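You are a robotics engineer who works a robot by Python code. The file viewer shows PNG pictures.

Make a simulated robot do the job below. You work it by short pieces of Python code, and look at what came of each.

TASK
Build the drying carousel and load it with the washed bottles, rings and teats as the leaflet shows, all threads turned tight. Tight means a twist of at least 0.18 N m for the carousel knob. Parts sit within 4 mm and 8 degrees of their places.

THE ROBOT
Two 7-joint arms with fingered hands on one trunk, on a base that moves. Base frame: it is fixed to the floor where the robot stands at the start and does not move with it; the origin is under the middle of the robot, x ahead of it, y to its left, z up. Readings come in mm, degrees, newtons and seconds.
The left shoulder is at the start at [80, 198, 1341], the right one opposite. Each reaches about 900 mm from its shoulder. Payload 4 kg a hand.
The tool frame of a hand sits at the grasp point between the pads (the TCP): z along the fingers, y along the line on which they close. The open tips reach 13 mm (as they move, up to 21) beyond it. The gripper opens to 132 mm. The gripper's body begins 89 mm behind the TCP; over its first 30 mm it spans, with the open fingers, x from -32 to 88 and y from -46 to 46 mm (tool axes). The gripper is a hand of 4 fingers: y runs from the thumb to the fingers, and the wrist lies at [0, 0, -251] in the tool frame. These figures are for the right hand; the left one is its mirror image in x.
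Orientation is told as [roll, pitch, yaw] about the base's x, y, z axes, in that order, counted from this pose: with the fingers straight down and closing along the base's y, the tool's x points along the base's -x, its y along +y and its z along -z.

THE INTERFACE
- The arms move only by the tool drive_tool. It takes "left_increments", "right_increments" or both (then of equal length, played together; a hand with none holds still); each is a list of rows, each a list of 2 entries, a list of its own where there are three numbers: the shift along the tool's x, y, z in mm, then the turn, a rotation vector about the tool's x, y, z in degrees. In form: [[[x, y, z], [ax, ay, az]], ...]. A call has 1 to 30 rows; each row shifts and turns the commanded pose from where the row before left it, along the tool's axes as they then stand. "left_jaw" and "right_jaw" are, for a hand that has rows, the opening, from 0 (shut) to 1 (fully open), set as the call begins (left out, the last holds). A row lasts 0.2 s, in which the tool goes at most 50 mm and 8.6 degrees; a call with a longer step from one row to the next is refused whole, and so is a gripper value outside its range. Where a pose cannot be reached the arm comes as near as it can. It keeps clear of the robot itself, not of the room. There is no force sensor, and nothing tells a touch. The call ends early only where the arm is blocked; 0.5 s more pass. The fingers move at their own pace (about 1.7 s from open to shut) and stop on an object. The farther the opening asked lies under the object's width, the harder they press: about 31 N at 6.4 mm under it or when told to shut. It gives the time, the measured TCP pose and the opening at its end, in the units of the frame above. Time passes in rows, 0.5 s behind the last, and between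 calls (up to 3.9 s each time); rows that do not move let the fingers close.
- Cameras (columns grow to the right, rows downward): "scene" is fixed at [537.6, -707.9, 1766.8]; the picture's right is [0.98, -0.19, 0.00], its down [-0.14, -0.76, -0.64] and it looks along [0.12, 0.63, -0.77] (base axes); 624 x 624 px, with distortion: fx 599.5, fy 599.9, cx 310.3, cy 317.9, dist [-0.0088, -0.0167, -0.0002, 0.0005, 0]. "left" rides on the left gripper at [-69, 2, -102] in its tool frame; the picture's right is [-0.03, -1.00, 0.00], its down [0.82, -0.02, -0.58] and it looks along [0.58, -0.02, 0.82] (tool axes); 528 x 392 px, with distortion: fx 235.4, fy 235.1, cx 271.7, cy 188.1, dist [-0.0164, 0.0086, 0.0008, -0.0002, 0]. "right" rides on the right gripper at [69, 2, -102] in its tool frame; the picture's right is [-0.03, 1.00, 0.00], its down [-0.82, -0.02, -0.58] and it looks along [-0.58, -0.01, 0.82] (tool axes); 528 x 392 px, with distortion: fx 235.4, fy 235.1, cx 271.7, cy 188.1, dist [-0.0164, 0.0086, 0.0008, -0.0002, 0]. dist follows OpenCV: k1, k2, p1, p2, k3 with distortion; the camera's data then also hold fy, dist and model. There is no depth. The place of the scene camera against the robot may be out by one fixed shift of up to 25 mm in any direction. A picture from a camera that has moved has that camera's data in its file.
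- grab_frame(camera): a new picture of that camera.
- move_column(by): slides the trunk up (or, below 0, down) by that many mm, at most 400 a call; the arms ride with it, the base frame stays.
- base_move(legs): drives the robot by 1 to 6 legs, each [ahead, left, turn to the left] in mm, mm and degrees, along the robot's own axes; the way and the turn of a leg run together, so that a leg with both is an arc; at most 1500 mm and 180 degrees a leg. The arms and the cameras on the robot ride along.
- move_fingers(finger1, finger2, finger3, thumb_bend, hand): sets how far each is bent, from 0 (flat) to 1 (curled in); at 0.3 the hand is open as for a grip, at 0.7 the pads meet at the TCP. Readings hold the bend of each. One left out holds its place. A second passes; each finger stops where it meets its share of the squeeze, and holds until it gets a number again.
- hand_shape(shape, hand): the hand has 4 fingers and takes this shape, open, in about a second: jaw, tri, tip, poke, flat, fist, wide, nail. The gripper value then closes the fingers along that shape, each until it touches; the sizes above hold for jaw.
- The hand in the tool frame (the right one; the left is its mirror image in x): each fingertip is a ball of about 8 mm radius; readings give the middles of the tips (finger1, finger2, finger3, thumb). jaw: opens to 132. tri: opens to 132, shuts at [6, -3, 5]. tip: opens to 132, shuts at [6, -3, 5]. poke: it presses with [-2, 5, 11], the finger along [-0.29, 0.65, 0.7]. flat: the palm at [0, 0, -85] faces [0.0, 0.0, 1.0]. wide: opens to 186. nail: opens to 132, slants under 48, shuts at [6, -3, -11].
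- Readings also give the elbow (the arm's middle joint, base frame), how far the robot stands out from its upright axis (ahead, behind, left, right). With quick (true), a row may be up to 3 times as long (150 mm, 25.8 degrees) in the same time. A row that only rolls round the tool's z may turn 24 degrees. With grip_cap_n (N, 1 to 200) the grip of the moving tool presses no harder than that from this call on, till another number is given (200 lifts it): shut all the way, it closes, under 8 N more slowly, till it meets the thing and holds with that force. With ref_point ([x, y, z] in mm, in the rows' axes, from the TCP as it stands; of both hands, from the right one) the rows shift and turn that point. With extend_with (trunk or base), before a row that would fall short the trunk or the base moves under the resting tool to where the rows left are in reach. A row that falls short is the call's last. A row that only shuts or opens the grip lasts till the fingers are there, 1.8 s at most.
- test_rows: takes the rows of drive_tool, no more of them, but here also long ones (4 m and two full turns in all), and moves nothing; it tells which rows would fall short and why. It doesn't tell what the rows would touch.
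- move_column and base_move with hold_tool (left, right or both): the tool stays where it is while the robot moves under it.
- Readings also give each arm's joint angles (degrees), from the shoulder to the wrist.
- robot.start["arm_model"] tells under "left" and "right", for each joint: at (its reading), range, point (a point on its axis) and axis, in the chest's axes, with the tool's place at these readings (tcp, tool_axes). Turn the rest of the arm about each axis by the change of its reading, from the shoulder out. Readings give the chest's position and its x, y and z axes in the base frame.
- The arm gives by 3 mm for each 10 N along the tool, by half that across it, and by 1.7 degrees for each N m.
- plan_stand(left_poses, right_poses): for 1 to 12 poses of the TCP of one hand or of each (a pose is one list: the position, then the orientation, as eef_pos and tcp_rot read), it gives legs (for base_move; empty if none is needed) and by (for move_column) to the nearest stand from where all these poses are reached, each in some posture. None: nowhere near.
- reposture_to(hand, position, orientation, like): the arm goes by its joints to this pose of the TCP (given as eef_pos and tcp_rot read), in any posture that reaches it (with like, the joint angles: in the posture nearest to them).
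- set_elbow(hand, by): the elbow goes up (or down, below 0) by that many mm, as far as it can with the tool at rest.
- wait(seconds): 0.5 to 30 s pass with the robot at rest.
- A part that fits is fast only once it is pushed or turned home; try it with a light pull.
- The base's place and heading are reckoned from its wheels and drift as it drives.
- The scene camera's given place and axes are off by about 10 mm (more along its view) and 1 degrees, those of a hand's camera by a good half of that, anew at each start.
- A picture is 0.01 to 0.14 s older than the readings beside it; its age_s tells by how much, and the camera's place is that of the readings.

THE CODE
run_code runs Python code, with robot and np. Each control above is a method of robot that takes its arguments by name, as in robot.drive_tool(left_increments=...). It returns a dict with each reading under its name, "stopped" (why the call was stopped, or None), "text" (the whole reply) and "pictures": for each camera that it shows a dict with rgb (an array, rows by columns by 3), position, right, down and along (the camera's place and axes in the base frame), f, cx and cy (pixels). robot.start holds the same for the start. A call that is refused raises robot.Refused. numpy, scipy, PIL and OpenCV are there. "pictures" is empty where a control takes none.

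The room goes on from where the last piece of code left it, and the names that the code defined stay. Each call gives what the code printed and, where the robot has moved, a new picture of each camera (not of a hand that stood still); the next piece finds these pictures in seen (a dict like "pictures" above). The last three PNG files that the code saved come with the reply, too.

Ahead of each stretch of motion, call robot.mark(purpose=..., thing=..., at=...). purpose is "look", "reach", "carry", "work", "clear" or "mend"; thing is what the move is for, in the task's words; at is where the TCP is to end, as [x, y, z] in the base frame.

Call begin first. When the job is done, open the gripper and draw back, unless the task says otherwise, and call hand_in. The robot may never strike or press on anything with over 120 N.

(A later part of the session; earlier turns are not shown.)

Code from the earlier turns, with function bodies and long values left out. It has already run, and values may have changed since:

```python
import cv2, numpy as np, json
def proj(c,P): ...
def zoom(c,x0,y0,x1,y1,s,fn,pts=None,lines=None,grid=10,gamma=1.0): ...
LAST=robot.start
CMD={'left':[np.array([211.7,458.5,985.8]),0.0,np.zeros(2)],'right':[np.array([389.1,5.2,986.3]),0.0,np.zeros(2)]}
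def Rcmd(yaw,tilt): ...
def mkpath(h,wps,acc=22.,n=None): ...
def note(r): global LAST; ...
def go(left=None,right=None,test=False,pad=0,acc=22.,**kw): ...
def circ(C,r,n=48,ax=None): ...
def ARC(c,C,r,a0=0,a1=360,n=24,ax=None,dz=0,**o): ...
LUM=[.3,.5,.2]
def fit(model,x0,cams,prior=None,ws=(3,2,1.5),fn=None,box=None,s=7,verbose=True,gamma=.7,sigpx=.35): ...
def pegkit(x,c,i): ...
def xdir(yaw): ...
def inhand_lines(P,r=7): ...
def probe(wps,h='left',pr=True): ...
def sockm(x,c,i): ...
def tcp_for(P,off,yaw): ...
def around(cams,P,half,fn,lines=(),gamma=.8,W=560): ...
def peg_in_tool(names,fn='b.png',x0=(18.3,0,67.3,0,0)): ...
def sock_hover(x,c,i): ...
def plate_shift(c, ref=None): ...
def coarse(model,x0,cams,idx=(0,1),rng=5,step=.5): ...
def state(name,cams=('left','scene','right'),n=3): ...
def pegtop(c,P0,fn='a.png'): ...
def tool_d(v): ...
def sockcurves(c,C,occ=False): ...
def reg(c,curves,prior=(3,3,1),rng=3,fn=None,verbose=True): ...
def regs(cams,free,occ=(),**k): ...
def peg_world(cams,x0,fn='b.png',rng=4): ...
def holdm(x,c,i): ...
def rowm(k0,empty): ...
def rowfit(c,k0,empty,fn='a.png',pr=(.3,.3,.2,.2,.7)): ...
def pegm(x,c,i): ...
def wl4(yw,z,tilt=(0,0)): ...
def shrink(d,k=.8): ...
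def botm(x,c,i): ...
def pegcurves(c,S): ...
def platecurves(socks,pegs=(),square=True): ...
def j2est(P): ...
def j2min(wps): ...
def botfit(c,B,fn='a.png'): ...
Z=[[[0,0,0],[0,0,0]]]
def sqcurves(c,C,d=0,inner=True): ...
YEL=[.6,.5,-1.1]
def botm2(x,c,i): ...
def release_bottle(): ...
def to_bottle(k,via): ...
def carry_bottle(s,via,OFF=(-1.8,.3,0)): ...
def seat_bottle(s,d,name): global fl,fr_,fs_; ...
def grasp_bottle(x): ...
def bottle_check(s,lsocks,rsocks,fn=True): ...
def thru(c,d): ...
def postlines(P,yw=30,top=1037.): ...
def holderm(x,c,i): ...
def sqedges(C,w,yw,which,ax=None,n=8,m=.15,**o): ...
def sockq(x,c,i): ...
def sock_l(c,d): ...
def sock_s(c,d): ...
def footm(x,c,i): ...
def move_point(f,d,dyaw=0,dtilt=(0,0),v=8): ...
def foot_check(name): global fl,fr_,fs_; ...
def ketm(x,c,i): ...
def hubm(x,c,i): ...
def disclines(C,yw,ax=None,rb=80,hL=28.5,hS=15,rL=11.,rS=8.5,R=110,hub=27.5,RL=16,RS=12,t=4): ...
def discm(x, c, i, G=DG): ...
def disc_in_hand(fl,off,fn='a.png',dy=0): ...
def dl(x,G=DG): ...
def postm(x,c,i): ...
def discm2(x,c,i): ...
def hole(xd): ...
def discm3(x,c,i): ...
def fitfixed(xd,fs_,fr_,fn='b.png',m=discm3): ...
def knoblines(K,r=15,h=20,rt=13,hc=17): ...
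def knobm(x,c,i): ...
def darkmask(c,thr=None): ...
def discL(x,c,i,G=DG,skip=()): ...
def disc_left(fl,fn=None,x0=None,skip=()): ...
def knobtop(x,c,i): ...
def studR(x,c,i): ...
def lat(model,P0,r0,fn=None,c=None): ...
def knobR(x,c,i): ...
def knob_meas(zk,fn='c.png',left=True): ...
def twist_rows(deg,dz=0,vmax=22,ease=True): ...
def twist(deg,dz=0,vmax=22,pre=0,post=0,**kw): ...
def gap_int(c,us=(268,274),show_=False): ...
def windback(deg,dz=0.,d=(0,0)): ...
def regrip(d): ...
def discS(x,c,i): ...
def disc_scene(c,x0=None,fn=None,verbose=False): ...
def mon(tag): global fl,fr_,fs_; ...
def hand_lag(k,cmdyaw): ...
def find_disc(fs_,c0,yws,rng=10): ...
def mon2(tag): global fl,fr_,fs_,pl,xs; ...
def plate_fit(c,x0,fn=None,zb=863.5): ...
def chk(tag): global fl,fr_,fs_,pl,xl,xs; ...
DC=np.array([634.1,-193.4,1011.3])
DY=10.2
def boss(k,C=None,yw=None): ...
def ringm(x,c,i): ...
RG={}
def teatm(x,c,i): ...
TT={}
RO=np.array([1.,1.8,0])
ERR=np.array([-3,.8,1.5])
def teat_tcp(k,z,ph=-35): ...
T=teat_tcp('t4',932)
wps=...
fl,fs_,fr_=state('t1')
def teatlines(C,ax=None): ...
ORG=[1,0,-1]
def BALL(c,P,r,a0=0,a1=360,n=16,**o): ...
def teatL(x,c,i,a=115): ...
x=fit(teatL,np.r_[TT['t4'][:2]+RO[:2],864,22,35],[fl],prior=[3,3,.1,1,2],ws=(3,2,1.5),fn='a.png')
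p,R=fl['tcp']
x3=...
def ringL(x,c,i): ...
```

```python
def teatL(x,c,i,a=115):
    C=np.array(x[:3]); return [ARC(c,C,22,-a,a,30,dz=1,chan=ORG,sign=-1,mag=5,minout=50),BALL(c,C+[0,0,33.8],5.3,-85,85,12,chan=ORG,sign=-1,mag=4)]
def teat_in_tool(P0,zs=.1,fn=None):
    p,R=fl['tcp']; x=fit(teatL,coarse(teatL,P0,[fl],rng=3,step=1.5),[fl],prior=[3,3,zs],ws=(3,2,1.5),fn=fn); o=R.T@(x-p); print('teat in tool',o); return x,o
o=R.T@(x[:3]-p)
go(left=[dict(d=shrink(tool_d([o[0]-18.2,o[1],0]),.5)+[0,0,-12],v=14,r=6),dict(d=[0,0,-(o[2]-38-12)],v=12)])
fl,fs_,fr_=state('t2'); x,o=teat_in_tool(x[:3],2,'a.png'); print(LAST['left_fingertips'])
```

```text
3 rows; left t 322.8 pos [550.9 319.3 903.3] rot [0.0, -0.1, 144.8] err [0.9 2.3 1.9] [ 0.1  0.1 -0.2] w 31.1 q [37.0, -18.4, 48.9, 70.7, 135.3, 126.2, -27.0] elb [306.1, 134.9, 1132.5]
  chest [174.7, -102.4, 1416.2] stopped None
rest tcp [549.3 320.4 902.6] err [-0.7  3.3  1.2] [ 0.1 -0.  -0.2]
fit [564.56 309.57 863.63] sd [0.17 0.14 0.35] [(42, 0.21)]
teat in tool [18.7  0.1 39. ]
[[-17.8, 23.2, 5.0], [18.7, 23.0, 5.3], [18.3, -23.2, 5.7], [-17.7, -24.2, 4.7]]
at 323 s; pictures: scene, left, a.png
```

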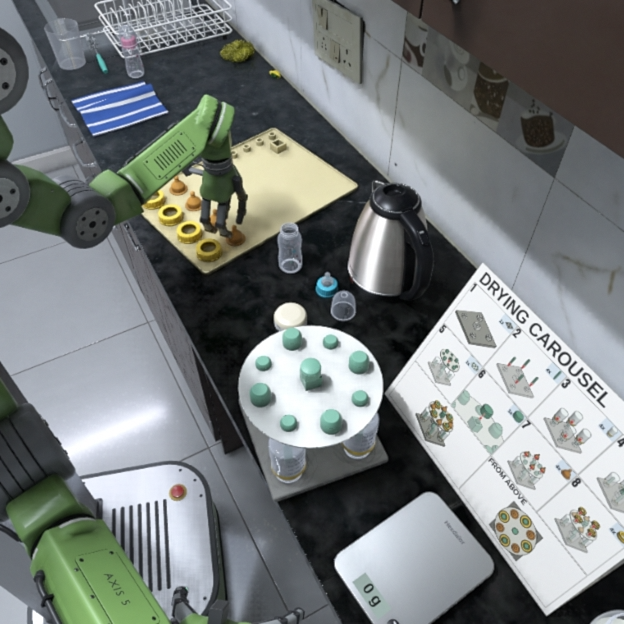

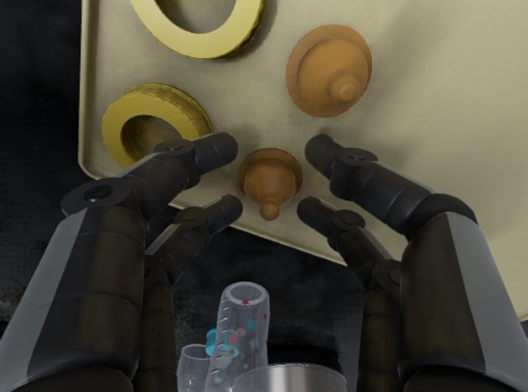

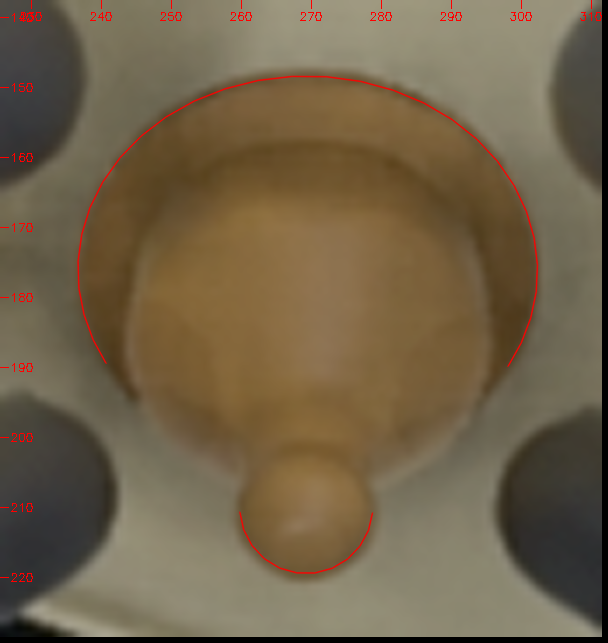

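```python
go(left=[dict(d=[0,0,-2.],v=4)])
r=note(robot.move_fingers(finger2=0.73,finger3=0.73,hand='left')); print(r['left_fingertips'],r['left_bend'])
fl,fs_,fr_=state('t3'); x,o=teat_in_tool(x[:3],2); zoom(fl,210,135,330,245,8,'a.png',gamma=.75)
```

```text
1 rows; left t 323.3 pos [549.9 318.6 899.7] rot [0.0, -0.1, 144.8] err [-0.1  1.6  0.3] [ 0.1  0.1 -0.2] w 31.1 q [37.0, -18.3, 48.5, 70.7, 135.7, 125.7, -26.6] elb [306.1, 134.9, 1132.5]
  chest [174.5, -102.6, 1416.1] stopped None
[[-17.8, 23.2, 5.0], [18.8, 12.2, 4.2], [17.7, -10.9, 3.0], [-17.7, -24.2, 4.7]] [0.61, 0.68, 0.68, 0.6]
rest tcp [547.8 318.2 901.9] err [-2.2  1.1  2.5] [ 0.1  0.1 -0.2]
fit [562.8  307.4  865.95] sd [0.18 0.12 0.33] [(41, 0.25)]
teat in tool [18.6  0.2 35.9]
at 325 s; pictures: scene, a.png
```

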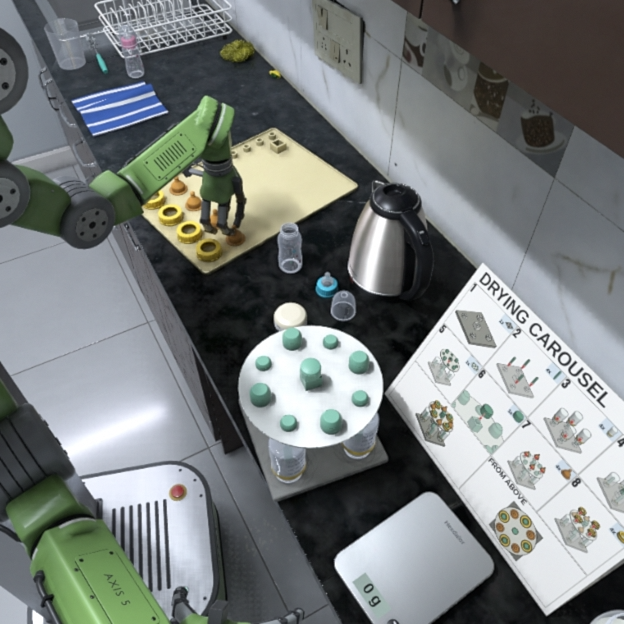

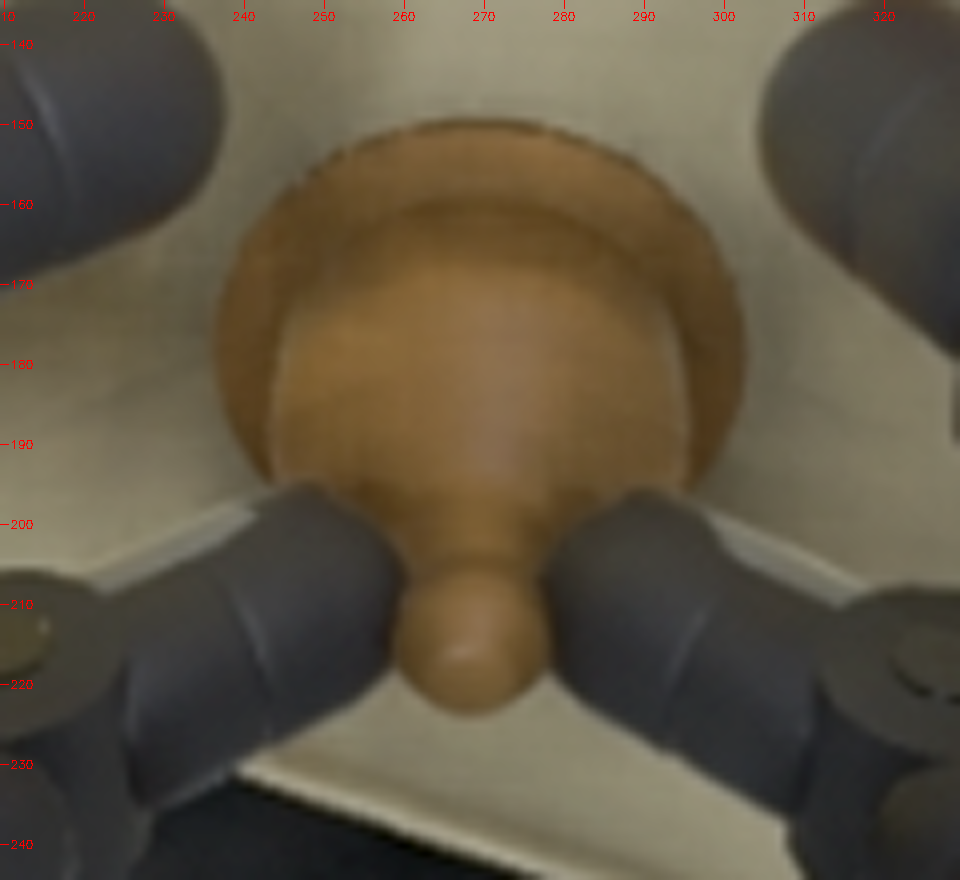

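```python
oT=o.copy()
def boss_tcp(k,off,ph,h): return tcp_for(boss(k)+RO+[0,0,h],off,ph-180)-ERR
T=boss_tcp(7,oT,-35,24); print(T)
robot.mark(purpose='carry',thing='teat',at=[float(v) for v in T+ERR-[0,0,20]])
wps=[dict(d=[0,0,35],v=16,r=18),dict(p=[590,230,985],v=40,r=40),dict(p=[635,90,1050],v=42,r=50),dict(p=[672,-40,1090],v=42,r=40),dict(p=T+[0,3,18],v=40,r=14),dict(p=T,v=15)]
print(j2min(wps)); assert j2min(wps)[0]>-33
go(left=wps)
fl,fs_,fr_=state('t4'); p,R=fl['tcp']
x,o=teat_in_tool(p+R@oT,2)
def disc_now(skip=(),fn=None):
    m=lambda x,c,i:discL(x,c,i,skip=skip)
    return fit(m,coarse(m,np.r_[DC+RO+[0,0,27.5],DY,0,0],[fl],rng=4.5,step=1.5),[fl],prior=[5,5,4,1,.6,.6],ws=(3.5,2.2,1.3),fn=fn)
xl=disc_now((7,),'a.png'); B=boss(7,xl[:3]-[0,0,27.5],xl[3]); print('boss',B,'teat',x,'need',B+[0,0,4]-x)
zoom(fl,200,120,340,250,7,'b.png',gamma=.75,lines=[proj(fl,l) for l in (circ(B+[0,0,4],12),circ(B+[0,0,15],8.5),circ(x+[0,0,1],22))])
around([fs_,fr_],boss(7)+[0,0,25],45,'c.png')
```

```text
[ 688.7 -227.3 1069.7]
(np.float64(-25.1), array([ 627.,  114., 1038.]))
18 rows; left t 329.5 pos [ 690.6 -225.2 1070.3] rot [0.1, 0.0, 144.9] err [1.9 2.1 0.6] [-0.1  0.1 -0.1] w 31.8 q [-36.4, 23.9, 46.1, 39.3, 125.9, 140.3, 37.2] elb [446.1, -46.1, 1259.1]
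  chest [175.5, -103.8, 1433.1] stopped None
rest tcp [ 689.6 -223.6 1070.4] err [0.9 3.7 0.7] [-0.1 -0.   0.1]
fit [ 705.86 -233.65 1032.34] sd [0.23 0.21 0.57] [(23, 0.14)]
teat in tool [19.  -1.1 38.1]
fit [ 634.99 -192.58 1038.12   10.54    0.08   -0.11] sd [0.06 0.15 0.19 0.05 0.1  0.05] [(80, 0.15)]
boss [ 701.  -237.8 1010.6] teat [ 705.9 -233.6 1032.3] need [ -4.9  -4.2 -17.7]
at 330 s; pictures: scene, left, a.png, b.png, c.png
```

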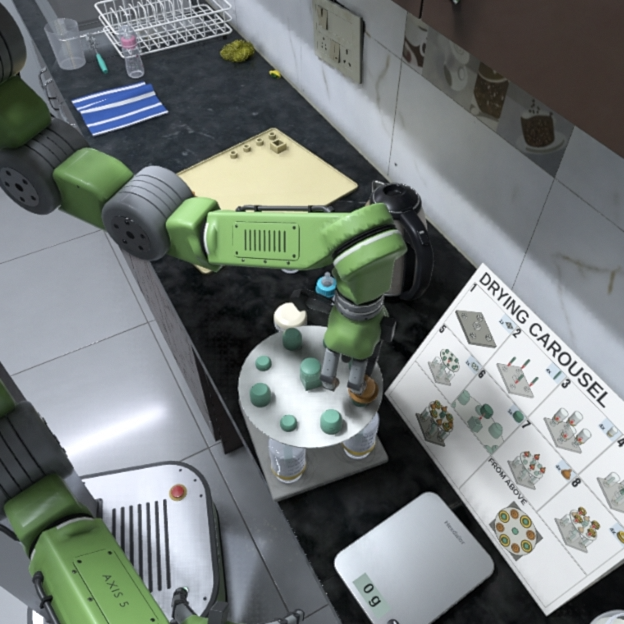

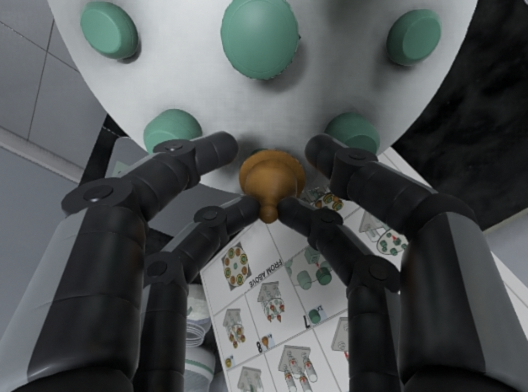

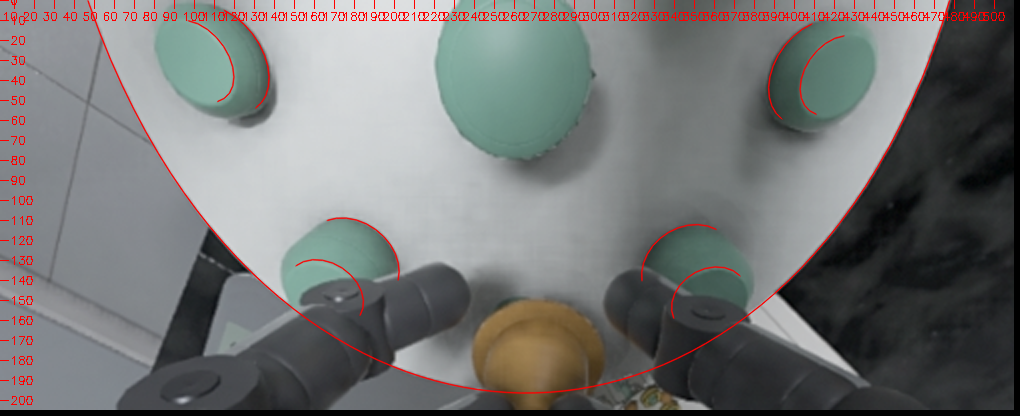

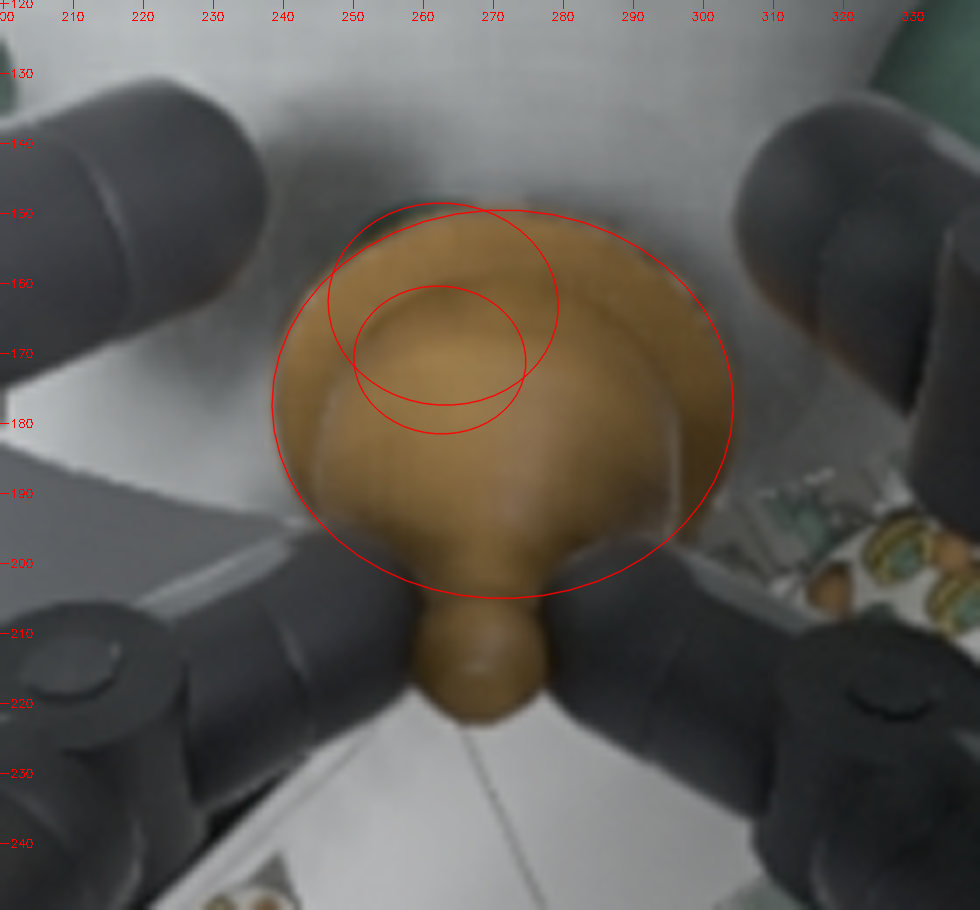

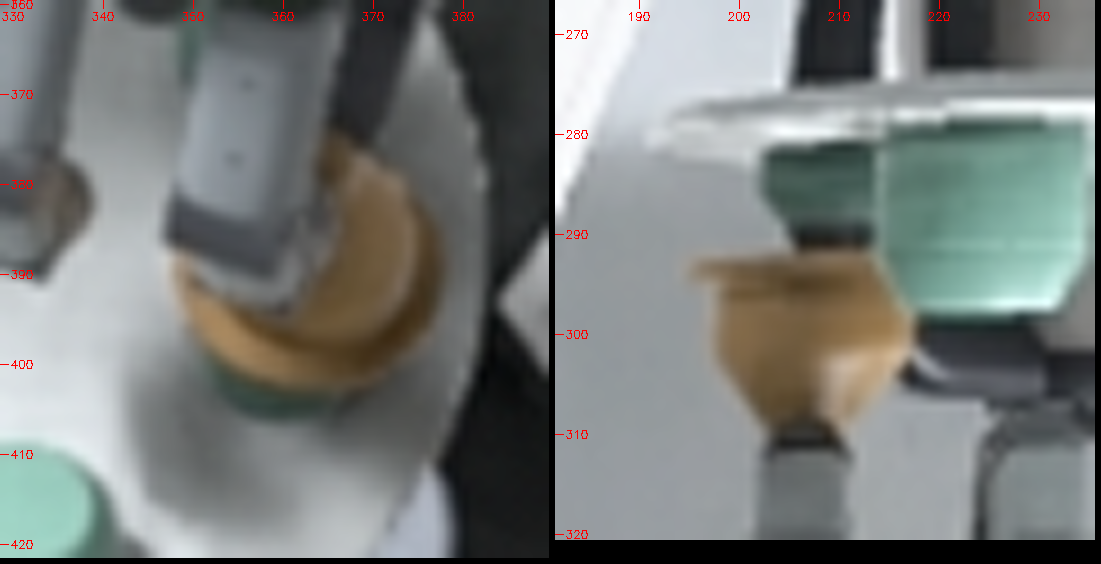

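```python
x,o=teat_in_tool(p+R@oT,.3); need=B+[0,0,4]-x; print(need)
go(left=[dict(d=shrink([need[0],need[1],0],.8)+[0,0,-3],v=8,r=3),dict(d=[0,0,need[2]+3+1],v=6)])
fl,fs_,fr_=state('t5'); p,R=fl['tcp']
x,o=teat_in_tool(p+R@o,.3)
xl=disc_now((7,)); B=boss(7,xl[:3]-[0,0,27.5],xl[3]); print('boss',B,'teat',x,'need',B+[0,0,4]-x)
around([fs_,fr_,fl],boss(7)+[0,0,20],42,'c.png',W=480)
```

```text
fit [ 705.24 -233.   1034.32] sd [0.17 0.15 0.26] [(22, 0.28)]
teat in tool [18.1 -1.3 36.1]
[ -4.3  -4.8 -19.7]
4 rows; left t 331.5 pos [ 687.3 -228.4 1053.7] rot [0.1, 0.1, 145.0] err [2.4 3.1 2.7] [-0.1 -0.  -0. ] w 31.8 q [-37.0, 23.5, 43.2, 41.1, 128.0, 137.3, 39.9] elb [439.2, -46.1, 1250.1]
  chest [175.4, -103.8, 1433.2] stopped None
rest tcp [ 686.2 -229.9 1053.5] err [1.3 1.6 2.5] [-0.2 -0.2  0. ]
fit [ 701.61 -240.17 1017.36] sd [0.16 0.11 0.25] [(35, 0.28)]
teat in tool [18.4 -0.5 36.2]
fit [ 635.64 -195.1  1039.14   10.5     0.04   -0.2 ] sd [0.12 0.05 0.15 0.06 0.06 0.1 ] [(69, 0.14)]
boss [ 701.6 -240.4 1011.6] teat [ 701.6 -240.2 1017.4] need [-0.  -0.2 -1.7]
at 331 s; pictures: scene, left, c.png
```

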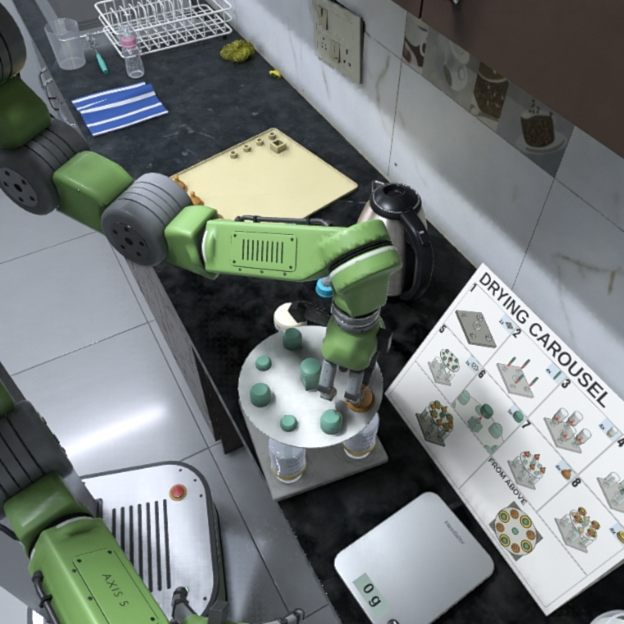

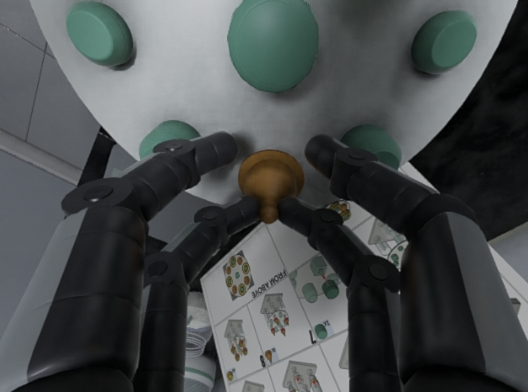

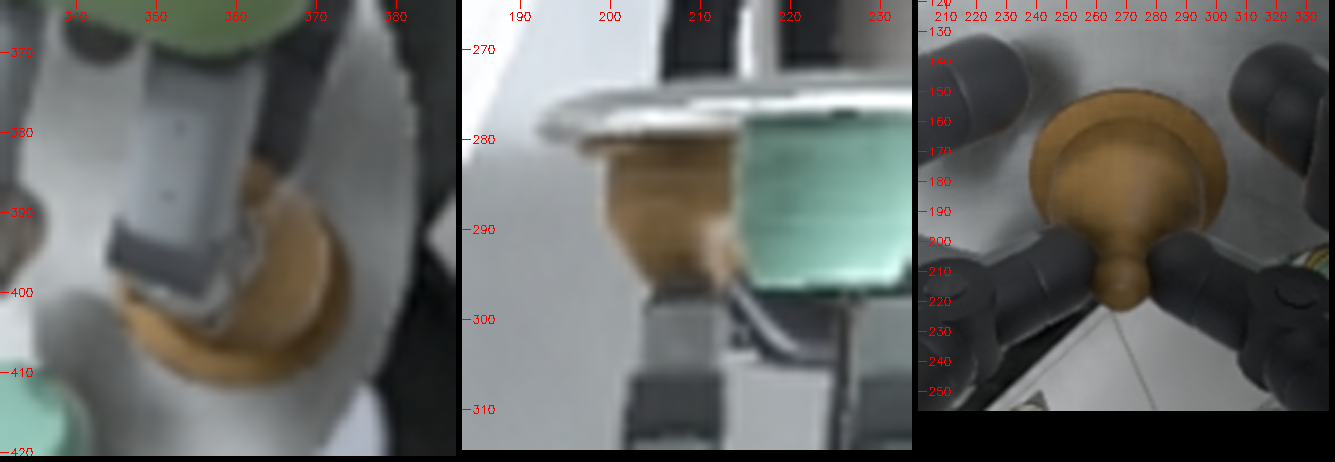

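```python
go(left=[dict(d=[0,0,-3.2],v=3)])
fl,fs_,fr_=state('t6'); p,R=fl['tcp']
x,o=teat_in_tool(p+R@o,.5)
xl=disc_now((7,)); B=boss(7,xl[:3]-[0,0,27.5],xl[3]); print('boss',B,'teat',x,'need',B+[0,0,4]-x)
robot.mark(purpose='clear',thing='teat',at=[686,-230,1088])
note(robot.drive_tool(left_increments=Z,left_jaw=0.23)); print(LAST['left_fingertips'])
fl,fs_,fr_=state('t7'); p,R=fl['tcp']
x,o=teat_in_tool(p+R@o,1.5)
xl=disc_now((7,)); B=boss(7,xl[:3]-[0,0,27.5],xl[3]); print('boss',B,'teat',x,'need',B+[0,0,4]-x)
around([fs_,fr_,fl],boss(7)+[0,0,20],42,'c.png',W=480)
```

```text
2 rows; left t 332.3 pos [ 686.3 -229.2 1050.7] rot [0.0, 0.4, 145.2] err [1.4 2.3 2.9] [-0.2 -0.3  0.2] w 31.8 q [-37.0, 23.3, 42.9, 41.5, 128.3, 136.8, 40.3] elb [439.5, -47.3, 1244.0]
  chest [175.0, -103.4, 1433.2] stopped None
rest tcp [ 684.7 -229.8 1052.4] err [-0.2  1.7  4.5] [-0.3 -0.3  0.1]
fit [ 700.37 -240.47 1016.91] sd [0.16 0.12 0.32] [(41, 0.23)]
teat in tool [18.7 -0.3 35.6]
fit [ 634.65 -195.35 1039.84   10.35    0.22   -0.18] sd [0.11 0.06 0.12 0.06 0.06 0.09] [(67, 0.13)]
boss [ 700.5 -240.8 1012.3] teat [ 700.4 -240.5 1016.9] need [ 0.1 -0.4 -0.6]
[[-18.3, 23.9, 4.8], [18.6, 11.8, 3.6], [17.6, -12.8, 4.0], [-17.7, -24.2, 4.7]]
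rest tcp [ 684.6 -228.6 1049. ] err [-0.3  2.9  1.2] [-0.2 -0.1  0.1]
fit [ 700.51 -239.11 1015.98] sd [0.19 0.12 0.36] [(41, 0.18)]
teat in tool [18.9 -0.5 33.1]
fit [ 634.93 -193.67 1038.8    10.6    -0.01   -0.19] sd [0.1  0.04 0.15 0.05 0.05 0.09] [(70, 0.14)]
boss [ 700.9 -238.9 1011.3] teat [ 700.5 -239.1 1016. ] need [ 0.4  0.2 -0.7]
at 333 s; pictures: scene, left, c.png
```

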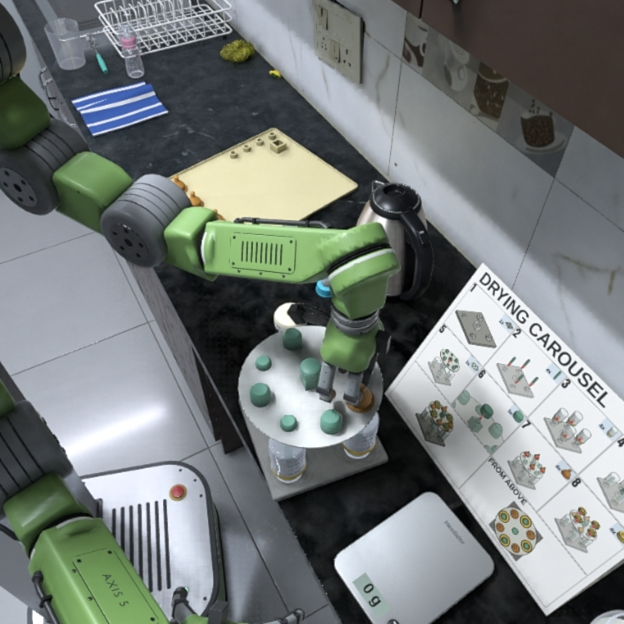

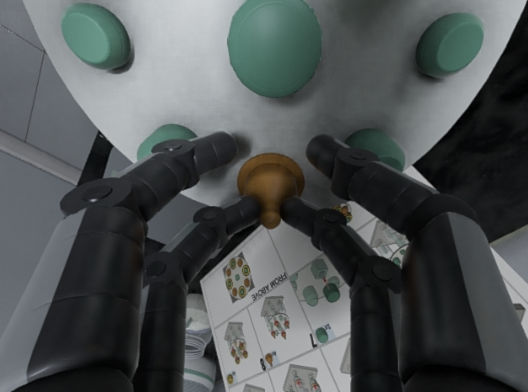

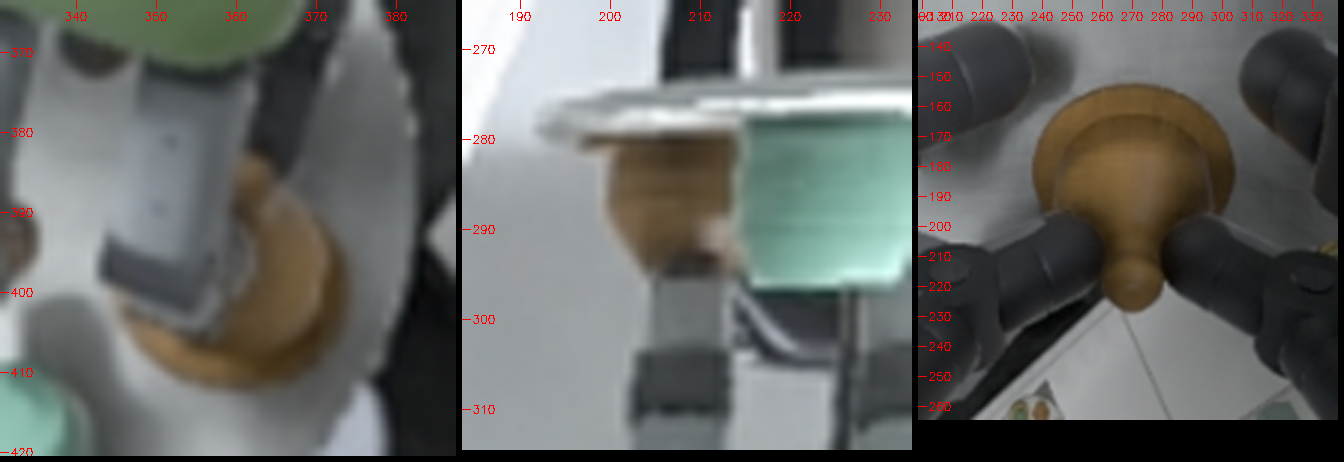

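```python
note(robot.drive_tool(left_increments=Z,left_jaw=0.28)); print(LAST['left_fingertips'],LAST['left_shape'],LAST['left_grip_width'])
```

```text
[[-18.7, 25.7, 6.3], [18.4, 25.4, 5.1], [18.3, -27.1, 5.9], [-18.0, -26.0, 4.4]] jaw 36.5
at 334 s; pictures: scene, left
```

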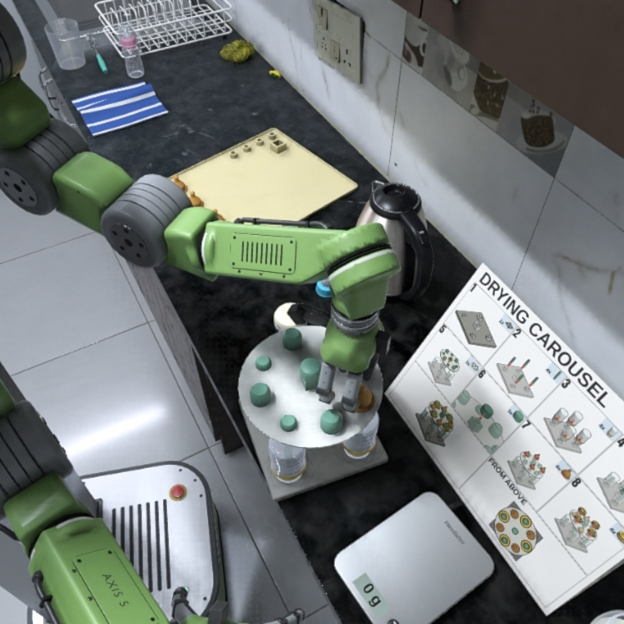

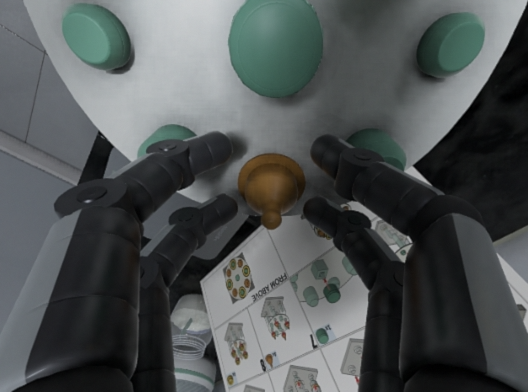

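```python
ERR=np.array([.3,1.8,1.3]); RO=np.array([.6,1.3,0]); ROD=np.array([1.,-.6,0])
def disc_now(skip=(),fn=None):
    m=lambda x,c,i:discL(x,c,i,skip=skip)
    return fit(m,coarse(m,np.r_[DC+ROD+[0,0,27.5],DY,0,0],[fl],rng=4.5,step=1.5),[fl],prior=[5,5,4,1,.6,.6],ws=(3.5,2.2,1.3),fn=fn)
def boss_tcp(k,off,ph,h): return tcp_for(boss(k)+ROD+[0,0,h],off,ph-180)-ERR
def to_tray(T,yaw,zc=1084,**kw):
    c=CMD['left'][0]; y0=CMD['left'][1]; mid=lambda f:y0+(yaw-y0)*f
    wps=[dict(p=[c[0],c[1],zc],v=22,r=14),dict(p=[max(c[0]*.5+315,628),-40,zc],yaw=mid(.25),v=44,r=50),dict(p=[618,110,1012],yaw=mid(.5),v=42,r=60)]
    if T[1]>400: wps.append(dict(p=[545,300,975],yaw=mid(.75),v=46,r=60))
    wps+=[dict(p=T+[4,-6,26],yaw=yaw,v=44,r=20),dict(p=T,v=25)]
    jm=j2min(wps); print(jm); assert jm[0]>-33
    return go(left=wps,**kw)
def teat_hover(k,tag):
    global fl,fs_,fr_,x,o
    T=teat_tcp(k,930); robot.mark(purpose='reach',thing='teat',at=[float(v) for v in T+ERR-[0,0,30]])
    to_tray(T,-215)
    fl,fs_,fr_=state(tag); x,o=teat_in_tool(np.r_[TT[k][:2]+RO[:2],864],.5,'a.png')
def teat_pinch(tag):
    global fl,fs_,fr_,x,o,oT
    go(left=[dict(d=shrink(tool_d([o[0]-18.2,o[1],0]),.5)+[0,0,-12],v=14,r=6),dict(d=[0,0,-(o[2]-35.7-12)],v=12)])
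    fl,fs_,fr_=state(tag+'a'); x,o=teat_in_tool(x,2)
    if abs(o[0]-18.3)>1.7 or abs(o[1])>2.5 or abs(o[2]-36.3)>2:
        go(left=[dict(d=shrink(tool_d([o[0]-18.2,o[1],0]),.6)+[0,0,-(o[2]-36.3)],v=5)]); fl,fs_,fr_=state(tag+'b'); x,o=teat_in_tool(x,2)
    r=note(robot.move_fingers(finger2=0.73,finger3=0.73,hand='left')); print(r['left_fingertips'],r['left_bend'])
    fl,fs_,fr_=state(tag+'c'); x,o=teat_in_tool(x,2); oT=o.copy(); zoom(fl,210,135,330,245,6,'b.png',gamma=.75)
teat_hover('t3','u0')
```

```text
(np.float64(-24.5), array([584., 198., 993.]))
19 rows; left t 338.7 pos [514.3 380.3 929.7] rot [0.0, 0.2, 145.0] err [0.8 2.4 1. ] [-0.1 -0.2  0. ] w 36.5 q [47.7, -23.2, 68.5, 50.7, 140.4, 118.0, -32.5] elb [307.6, 153.3, 1185.7]
  chest [175.4, -102.7, 1431.4] stopped None
rest tcp [513.9 380.6 930.3] err [0.4 2.7 1.6] [-0.2 -0.1  0.1]
fit [528.34 369.15 864.93] sd [0.15 0.13 0.33] [(42, 0.16)]
teat in tool [18.1  0.9 65.4]
at 339 s; pictures: scene, left, a.png
```

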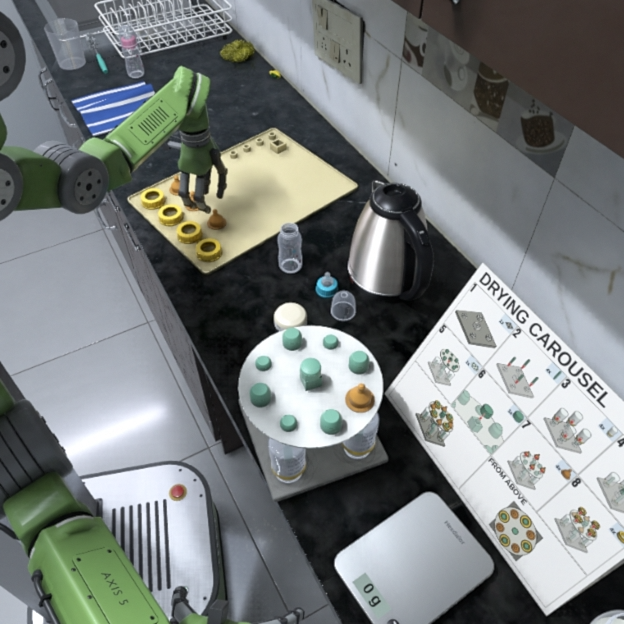

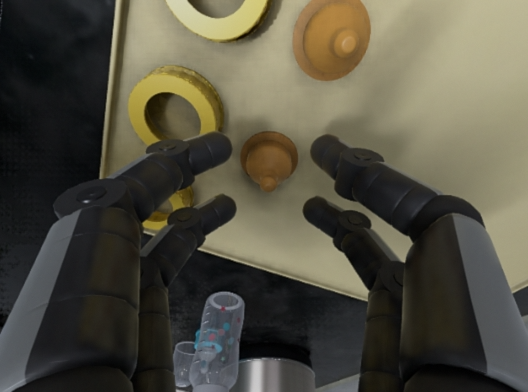

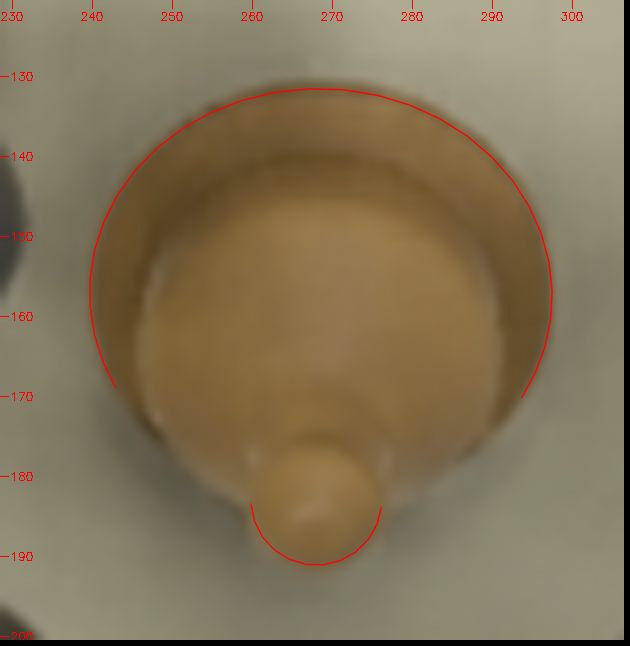

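```python
teat_pinch('u1')
```

```text
3 rows; left t 339.7 pos [513.7 379.1 900.1] rot [0.1, 0.2, 145.0] err [0.4 1.6 1.1] [-0.2 -0.1 -0. ] w 36.5 q [47.7, -21.4, 63.5, 50.2, 143.3, 112.7, -29.7] elb [305.2, 150.5, 1178.4]
  chest [175.6, -102.5, 1431.5] stopped None
rest tcp [511.9 379.2 900.2] err [-1.3  1.7  1.2] [-0.3 -0.   0. ]
fit [527.14 369.29 865.11] sd [0.16 0.13 0.29] [(39, 0.16)]
teat in tool [18.  -0.7 35.2]
[[-18.7, 25.7, 6.3], [17.5, 11.8, 4.5], [18.2, -12.7, 4.3], [-18.0, -26.0, 4.4]] [0.59, 0.68, 0.68, 0.59]
rest tcp [511.7 379.  900.4] err [-1.6  1.5  1.4] [-0.2 -0.1 -0. ]
fit [527.28 369.08 864.94] sd [0.22 0.14 0.45] [(38, 0.25)]
teat in tool [18.4 -0.9 35.5]
at 341 s; pictures: scene, left, b.png
```

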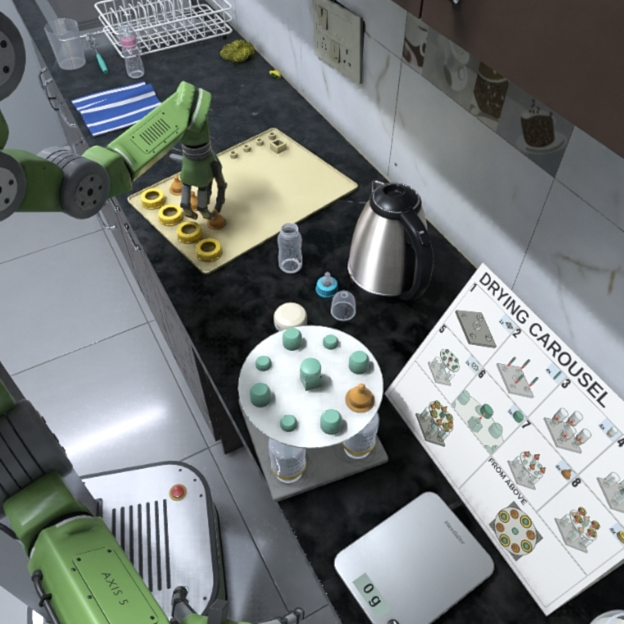

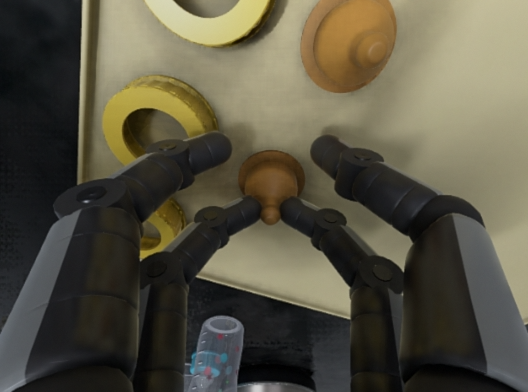

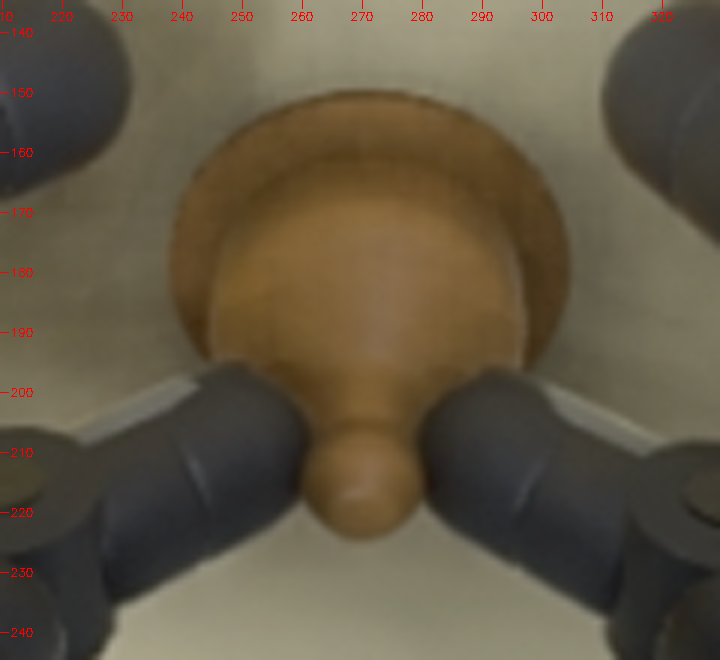

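```python
def path_report(wps,off,rad,skip=None):
    PP=mkpath('left',wps); cen=np.array([q[:3]+Rcmd(q[3],q[4:])@off for q in PP]); 
    D=np.vstack([np.linspace(a,b,6)[:-1] for a,b in zip(cen[:-1],cen[1:])])
    obs=dict(knob=(DC,16,1061),bottle=((669,211),25,966),disc=(DC,110,1015.3),jar=((637,31),32,915))
    for k in range(8):
        if k!=skip: obs['b%d'%k]=(boss(k),(26 if k in PLACED else 16) if k%2==0 else (22 if k in PLACED else 12),1040 if k%2==0 else (1055 if k in PLACED else 1027))
    out={n:round(float(np.maximum(np.hypot(D[:,0]-c[0],D[:,1]-c[1])-r-rad,D[:,2]-top).min())) for n,(c,r,top) in obs.items()}
    print('clearances',out); return min(out.values())
PLACED={7}
def teat_carry(k,ph,via,tag,zc=1090):
    global fl,fs_,fr_,x,o,B,xl
    T=boss_tcp(k,oT,ph,23); yaw=ph-180; y0=CMD['left'][1]; mid=lambda f:y0+(yaw-y0)*f; c=CMD['left'][0]
    robot.mark(purpose='carry',thing='teat',at=[float(v) for v in T+ERR-[0,0,19]])
    wps=[dict(d=[0,0,46],v=18,r=14),dict(p=[582,240,990],yaw=mid(.25),v=44,r=40),dict(p=[625,100,1045],yaw=mid(.5),v=42,r=50)]
    wps+=[dict(p=[v[0],v[1],zc],yaw=mid(v[2]),v=42,r=35) for v in via]+[dict(p=[T[0],T[1]+3,zc-2],yaw=yaw,v=40,r=14),dict(p=T,v=15)]
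    jm=j2min(wps); print(jm); assert jm[0]>-33; assert path_report(wps,oT,22,k)>=7
    go(left=wps)
    fl,fs_,fr_=state(tag); p,R=fl['tcp']; x,o=teat_in_tool(p+R@oT,.3)
    xl=disc_now(tuple(PLACED|{k}),'a.png'); B=boss(k,xl[:3]-[0,0,27.5],xl[3]); print('boss',B,'teat',x,'need',B+[0,0,4]-x)
    zoom(fl,200,120,340,250,6,'b.png',gamma=.75,lines=[proj(fl,l) for l in (circ(B+[0,0,4],12),circ(x+[0,0,1],22))])
teat_carry(5,55,[(600,-45,.8),(560,-190,1)],'u2')
```

```text
(np.float64(-30.4), array([ 612.,   26., 1068.]))
clearances {'knob': 20, 'bottle': 10, 'disc': 20, 'jar': 73, 'b0': 99, 'b1': 57, 'b2': 14, 'b3': 27, 'b4': 11, 'b6': 22, 'b7': 69}
21 rows; left t 345.7 pos [ 577.8 -275.1 1067.5] rot [0.1, 0.2, -125.2] err [-1.5  2.  -1. ] [ 0.1 -0.2 -0.2] w 37.3 q [-49.1, 7.8, 62.8, 40.5, 122.5, 144.3, 136.4] elb [380.9, -49.4, 1245.5]
  chest [175.2, -103.8, 1433.2] stopped None
rest tcp [ 578.2 -275.3 1069.1] err [-1.1  1.8  0.6] [ 0.1 -0.3 -0.3]
fit [ 589.64 -261.43 1033.58] sd [0.11 0.27 0.27] [(15, 0.09)]
teat in tool [17.8  1.3 35.6]
fit [ 636.61 -191.97 1037.79   10.27   -0.47    0.25] sd [0.31 0.25 0.14 0.24 0.12 0.15] [(83, 0.15)]
boss [ 591.  -257.7 1010.3] teat [ 589.6 -261.4 1033.6] need [  1.4   3.7 -19.3]
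at 346 s; pictures: scene, left, a.png, b.png
```

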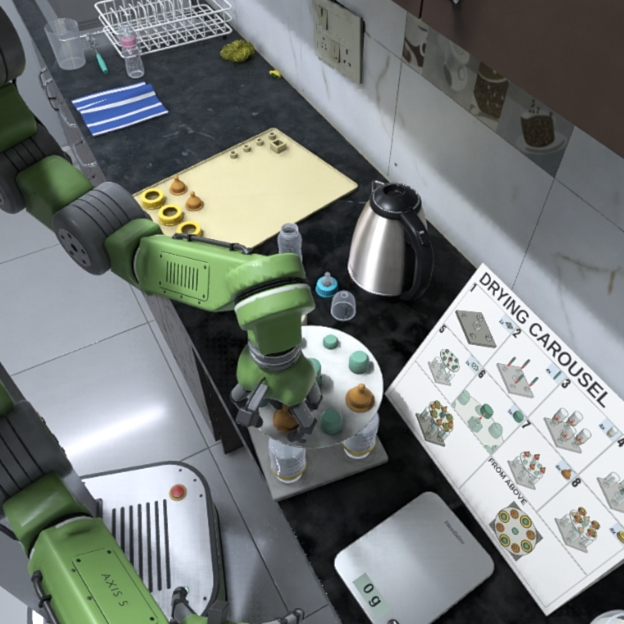

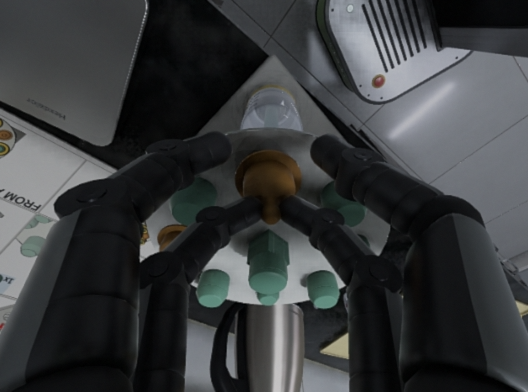

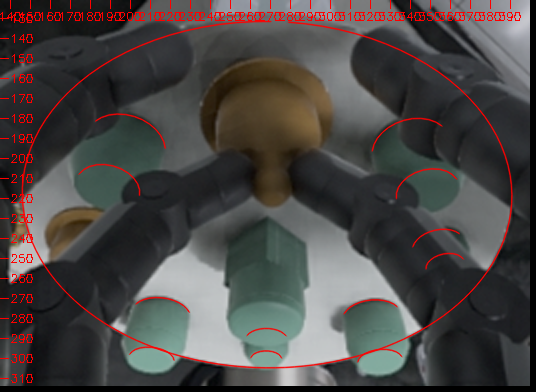

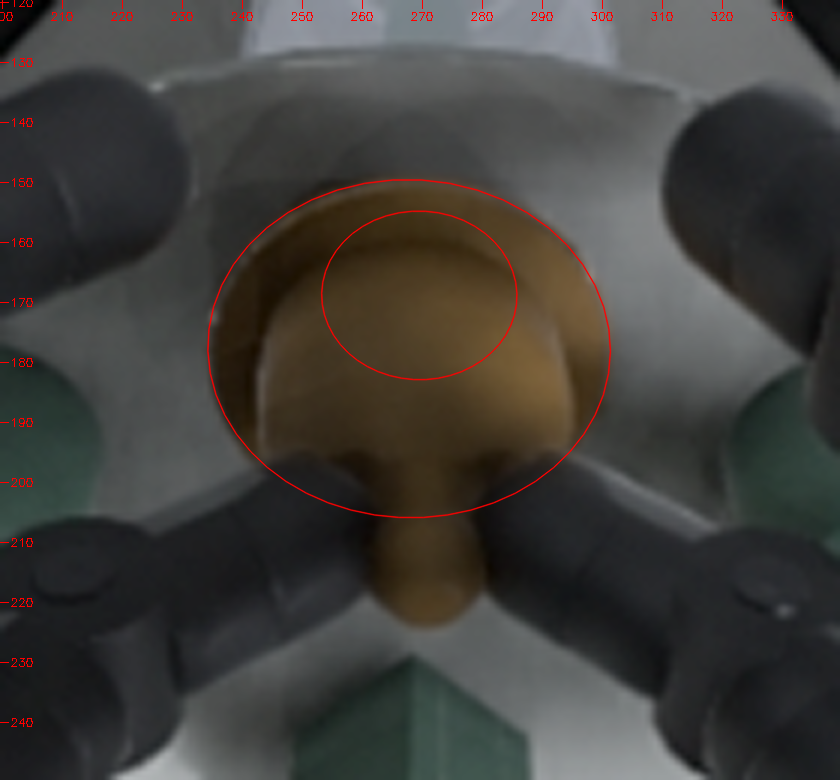

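```python
def teat_meas(k,tag,zs=.4):
    global fl,fs_,fr_,x,o,B,xl,need
    fl,fs_,fr_=state(tag); p,R=fl['tcp']; x,o=teat_in_tool(p+R@o,zs)
    xl=disc_now(tuple(PLACED|{k})); B=boss(k,xl[:3]-[0,0,27.5],xl[3]); need=B+[0,0,4.6]-x; print('need',need)
def teat_lower(k,tag):
    need=B+[0,0,4.6]-x
    go(left=[dict(d=shrink([need[0],need[1],0],.7)+[0,0,-3],v=8,r=3),dict(d=[0,0,need[2]+3+1],v=6)])
    teat_meas(k,tag)
    around([fs_,fr_,fl],boss(k)+[0,0,20],42,'c.png',W=480)
teat_lower(5,'u3')
```

```text
4 rows; left t 346.9 pos [ 580.4 -274.2 1051.1] rot [0.2, 0.2, -124.8] err [-0.1 -0.2  0.3] [ 0.  -0.3  0.2] w 37.3 q [-48.6, 7.7, 59.3, 42.8, 124.7, 141.5, 138.6] elb [380.9, -49.0, 1235.8]
  chest [175.5, -105.2, 1432.9] stopped None
rest tcp [ 580.3 -273.1 1052.6] err [-0.2  0.9  1.8] [ 0.1 -0.3  0.3]
fit [ 590.87 -257.23 1017.17] sd [0.17 0.28 0.34] [(18, 0.14)]
teat in tool [19.  -0.5 35.6]
fit [ 635.73 -191.74 1039.25   10.35   -0.63    0.22] sd [0.32 0.27 0.18 0.25 0.12 0.16] [(66, 0.19)]
need [-0.6 -0.3 -0.8]
at 347 s; pictures: scene, left, c.png
```

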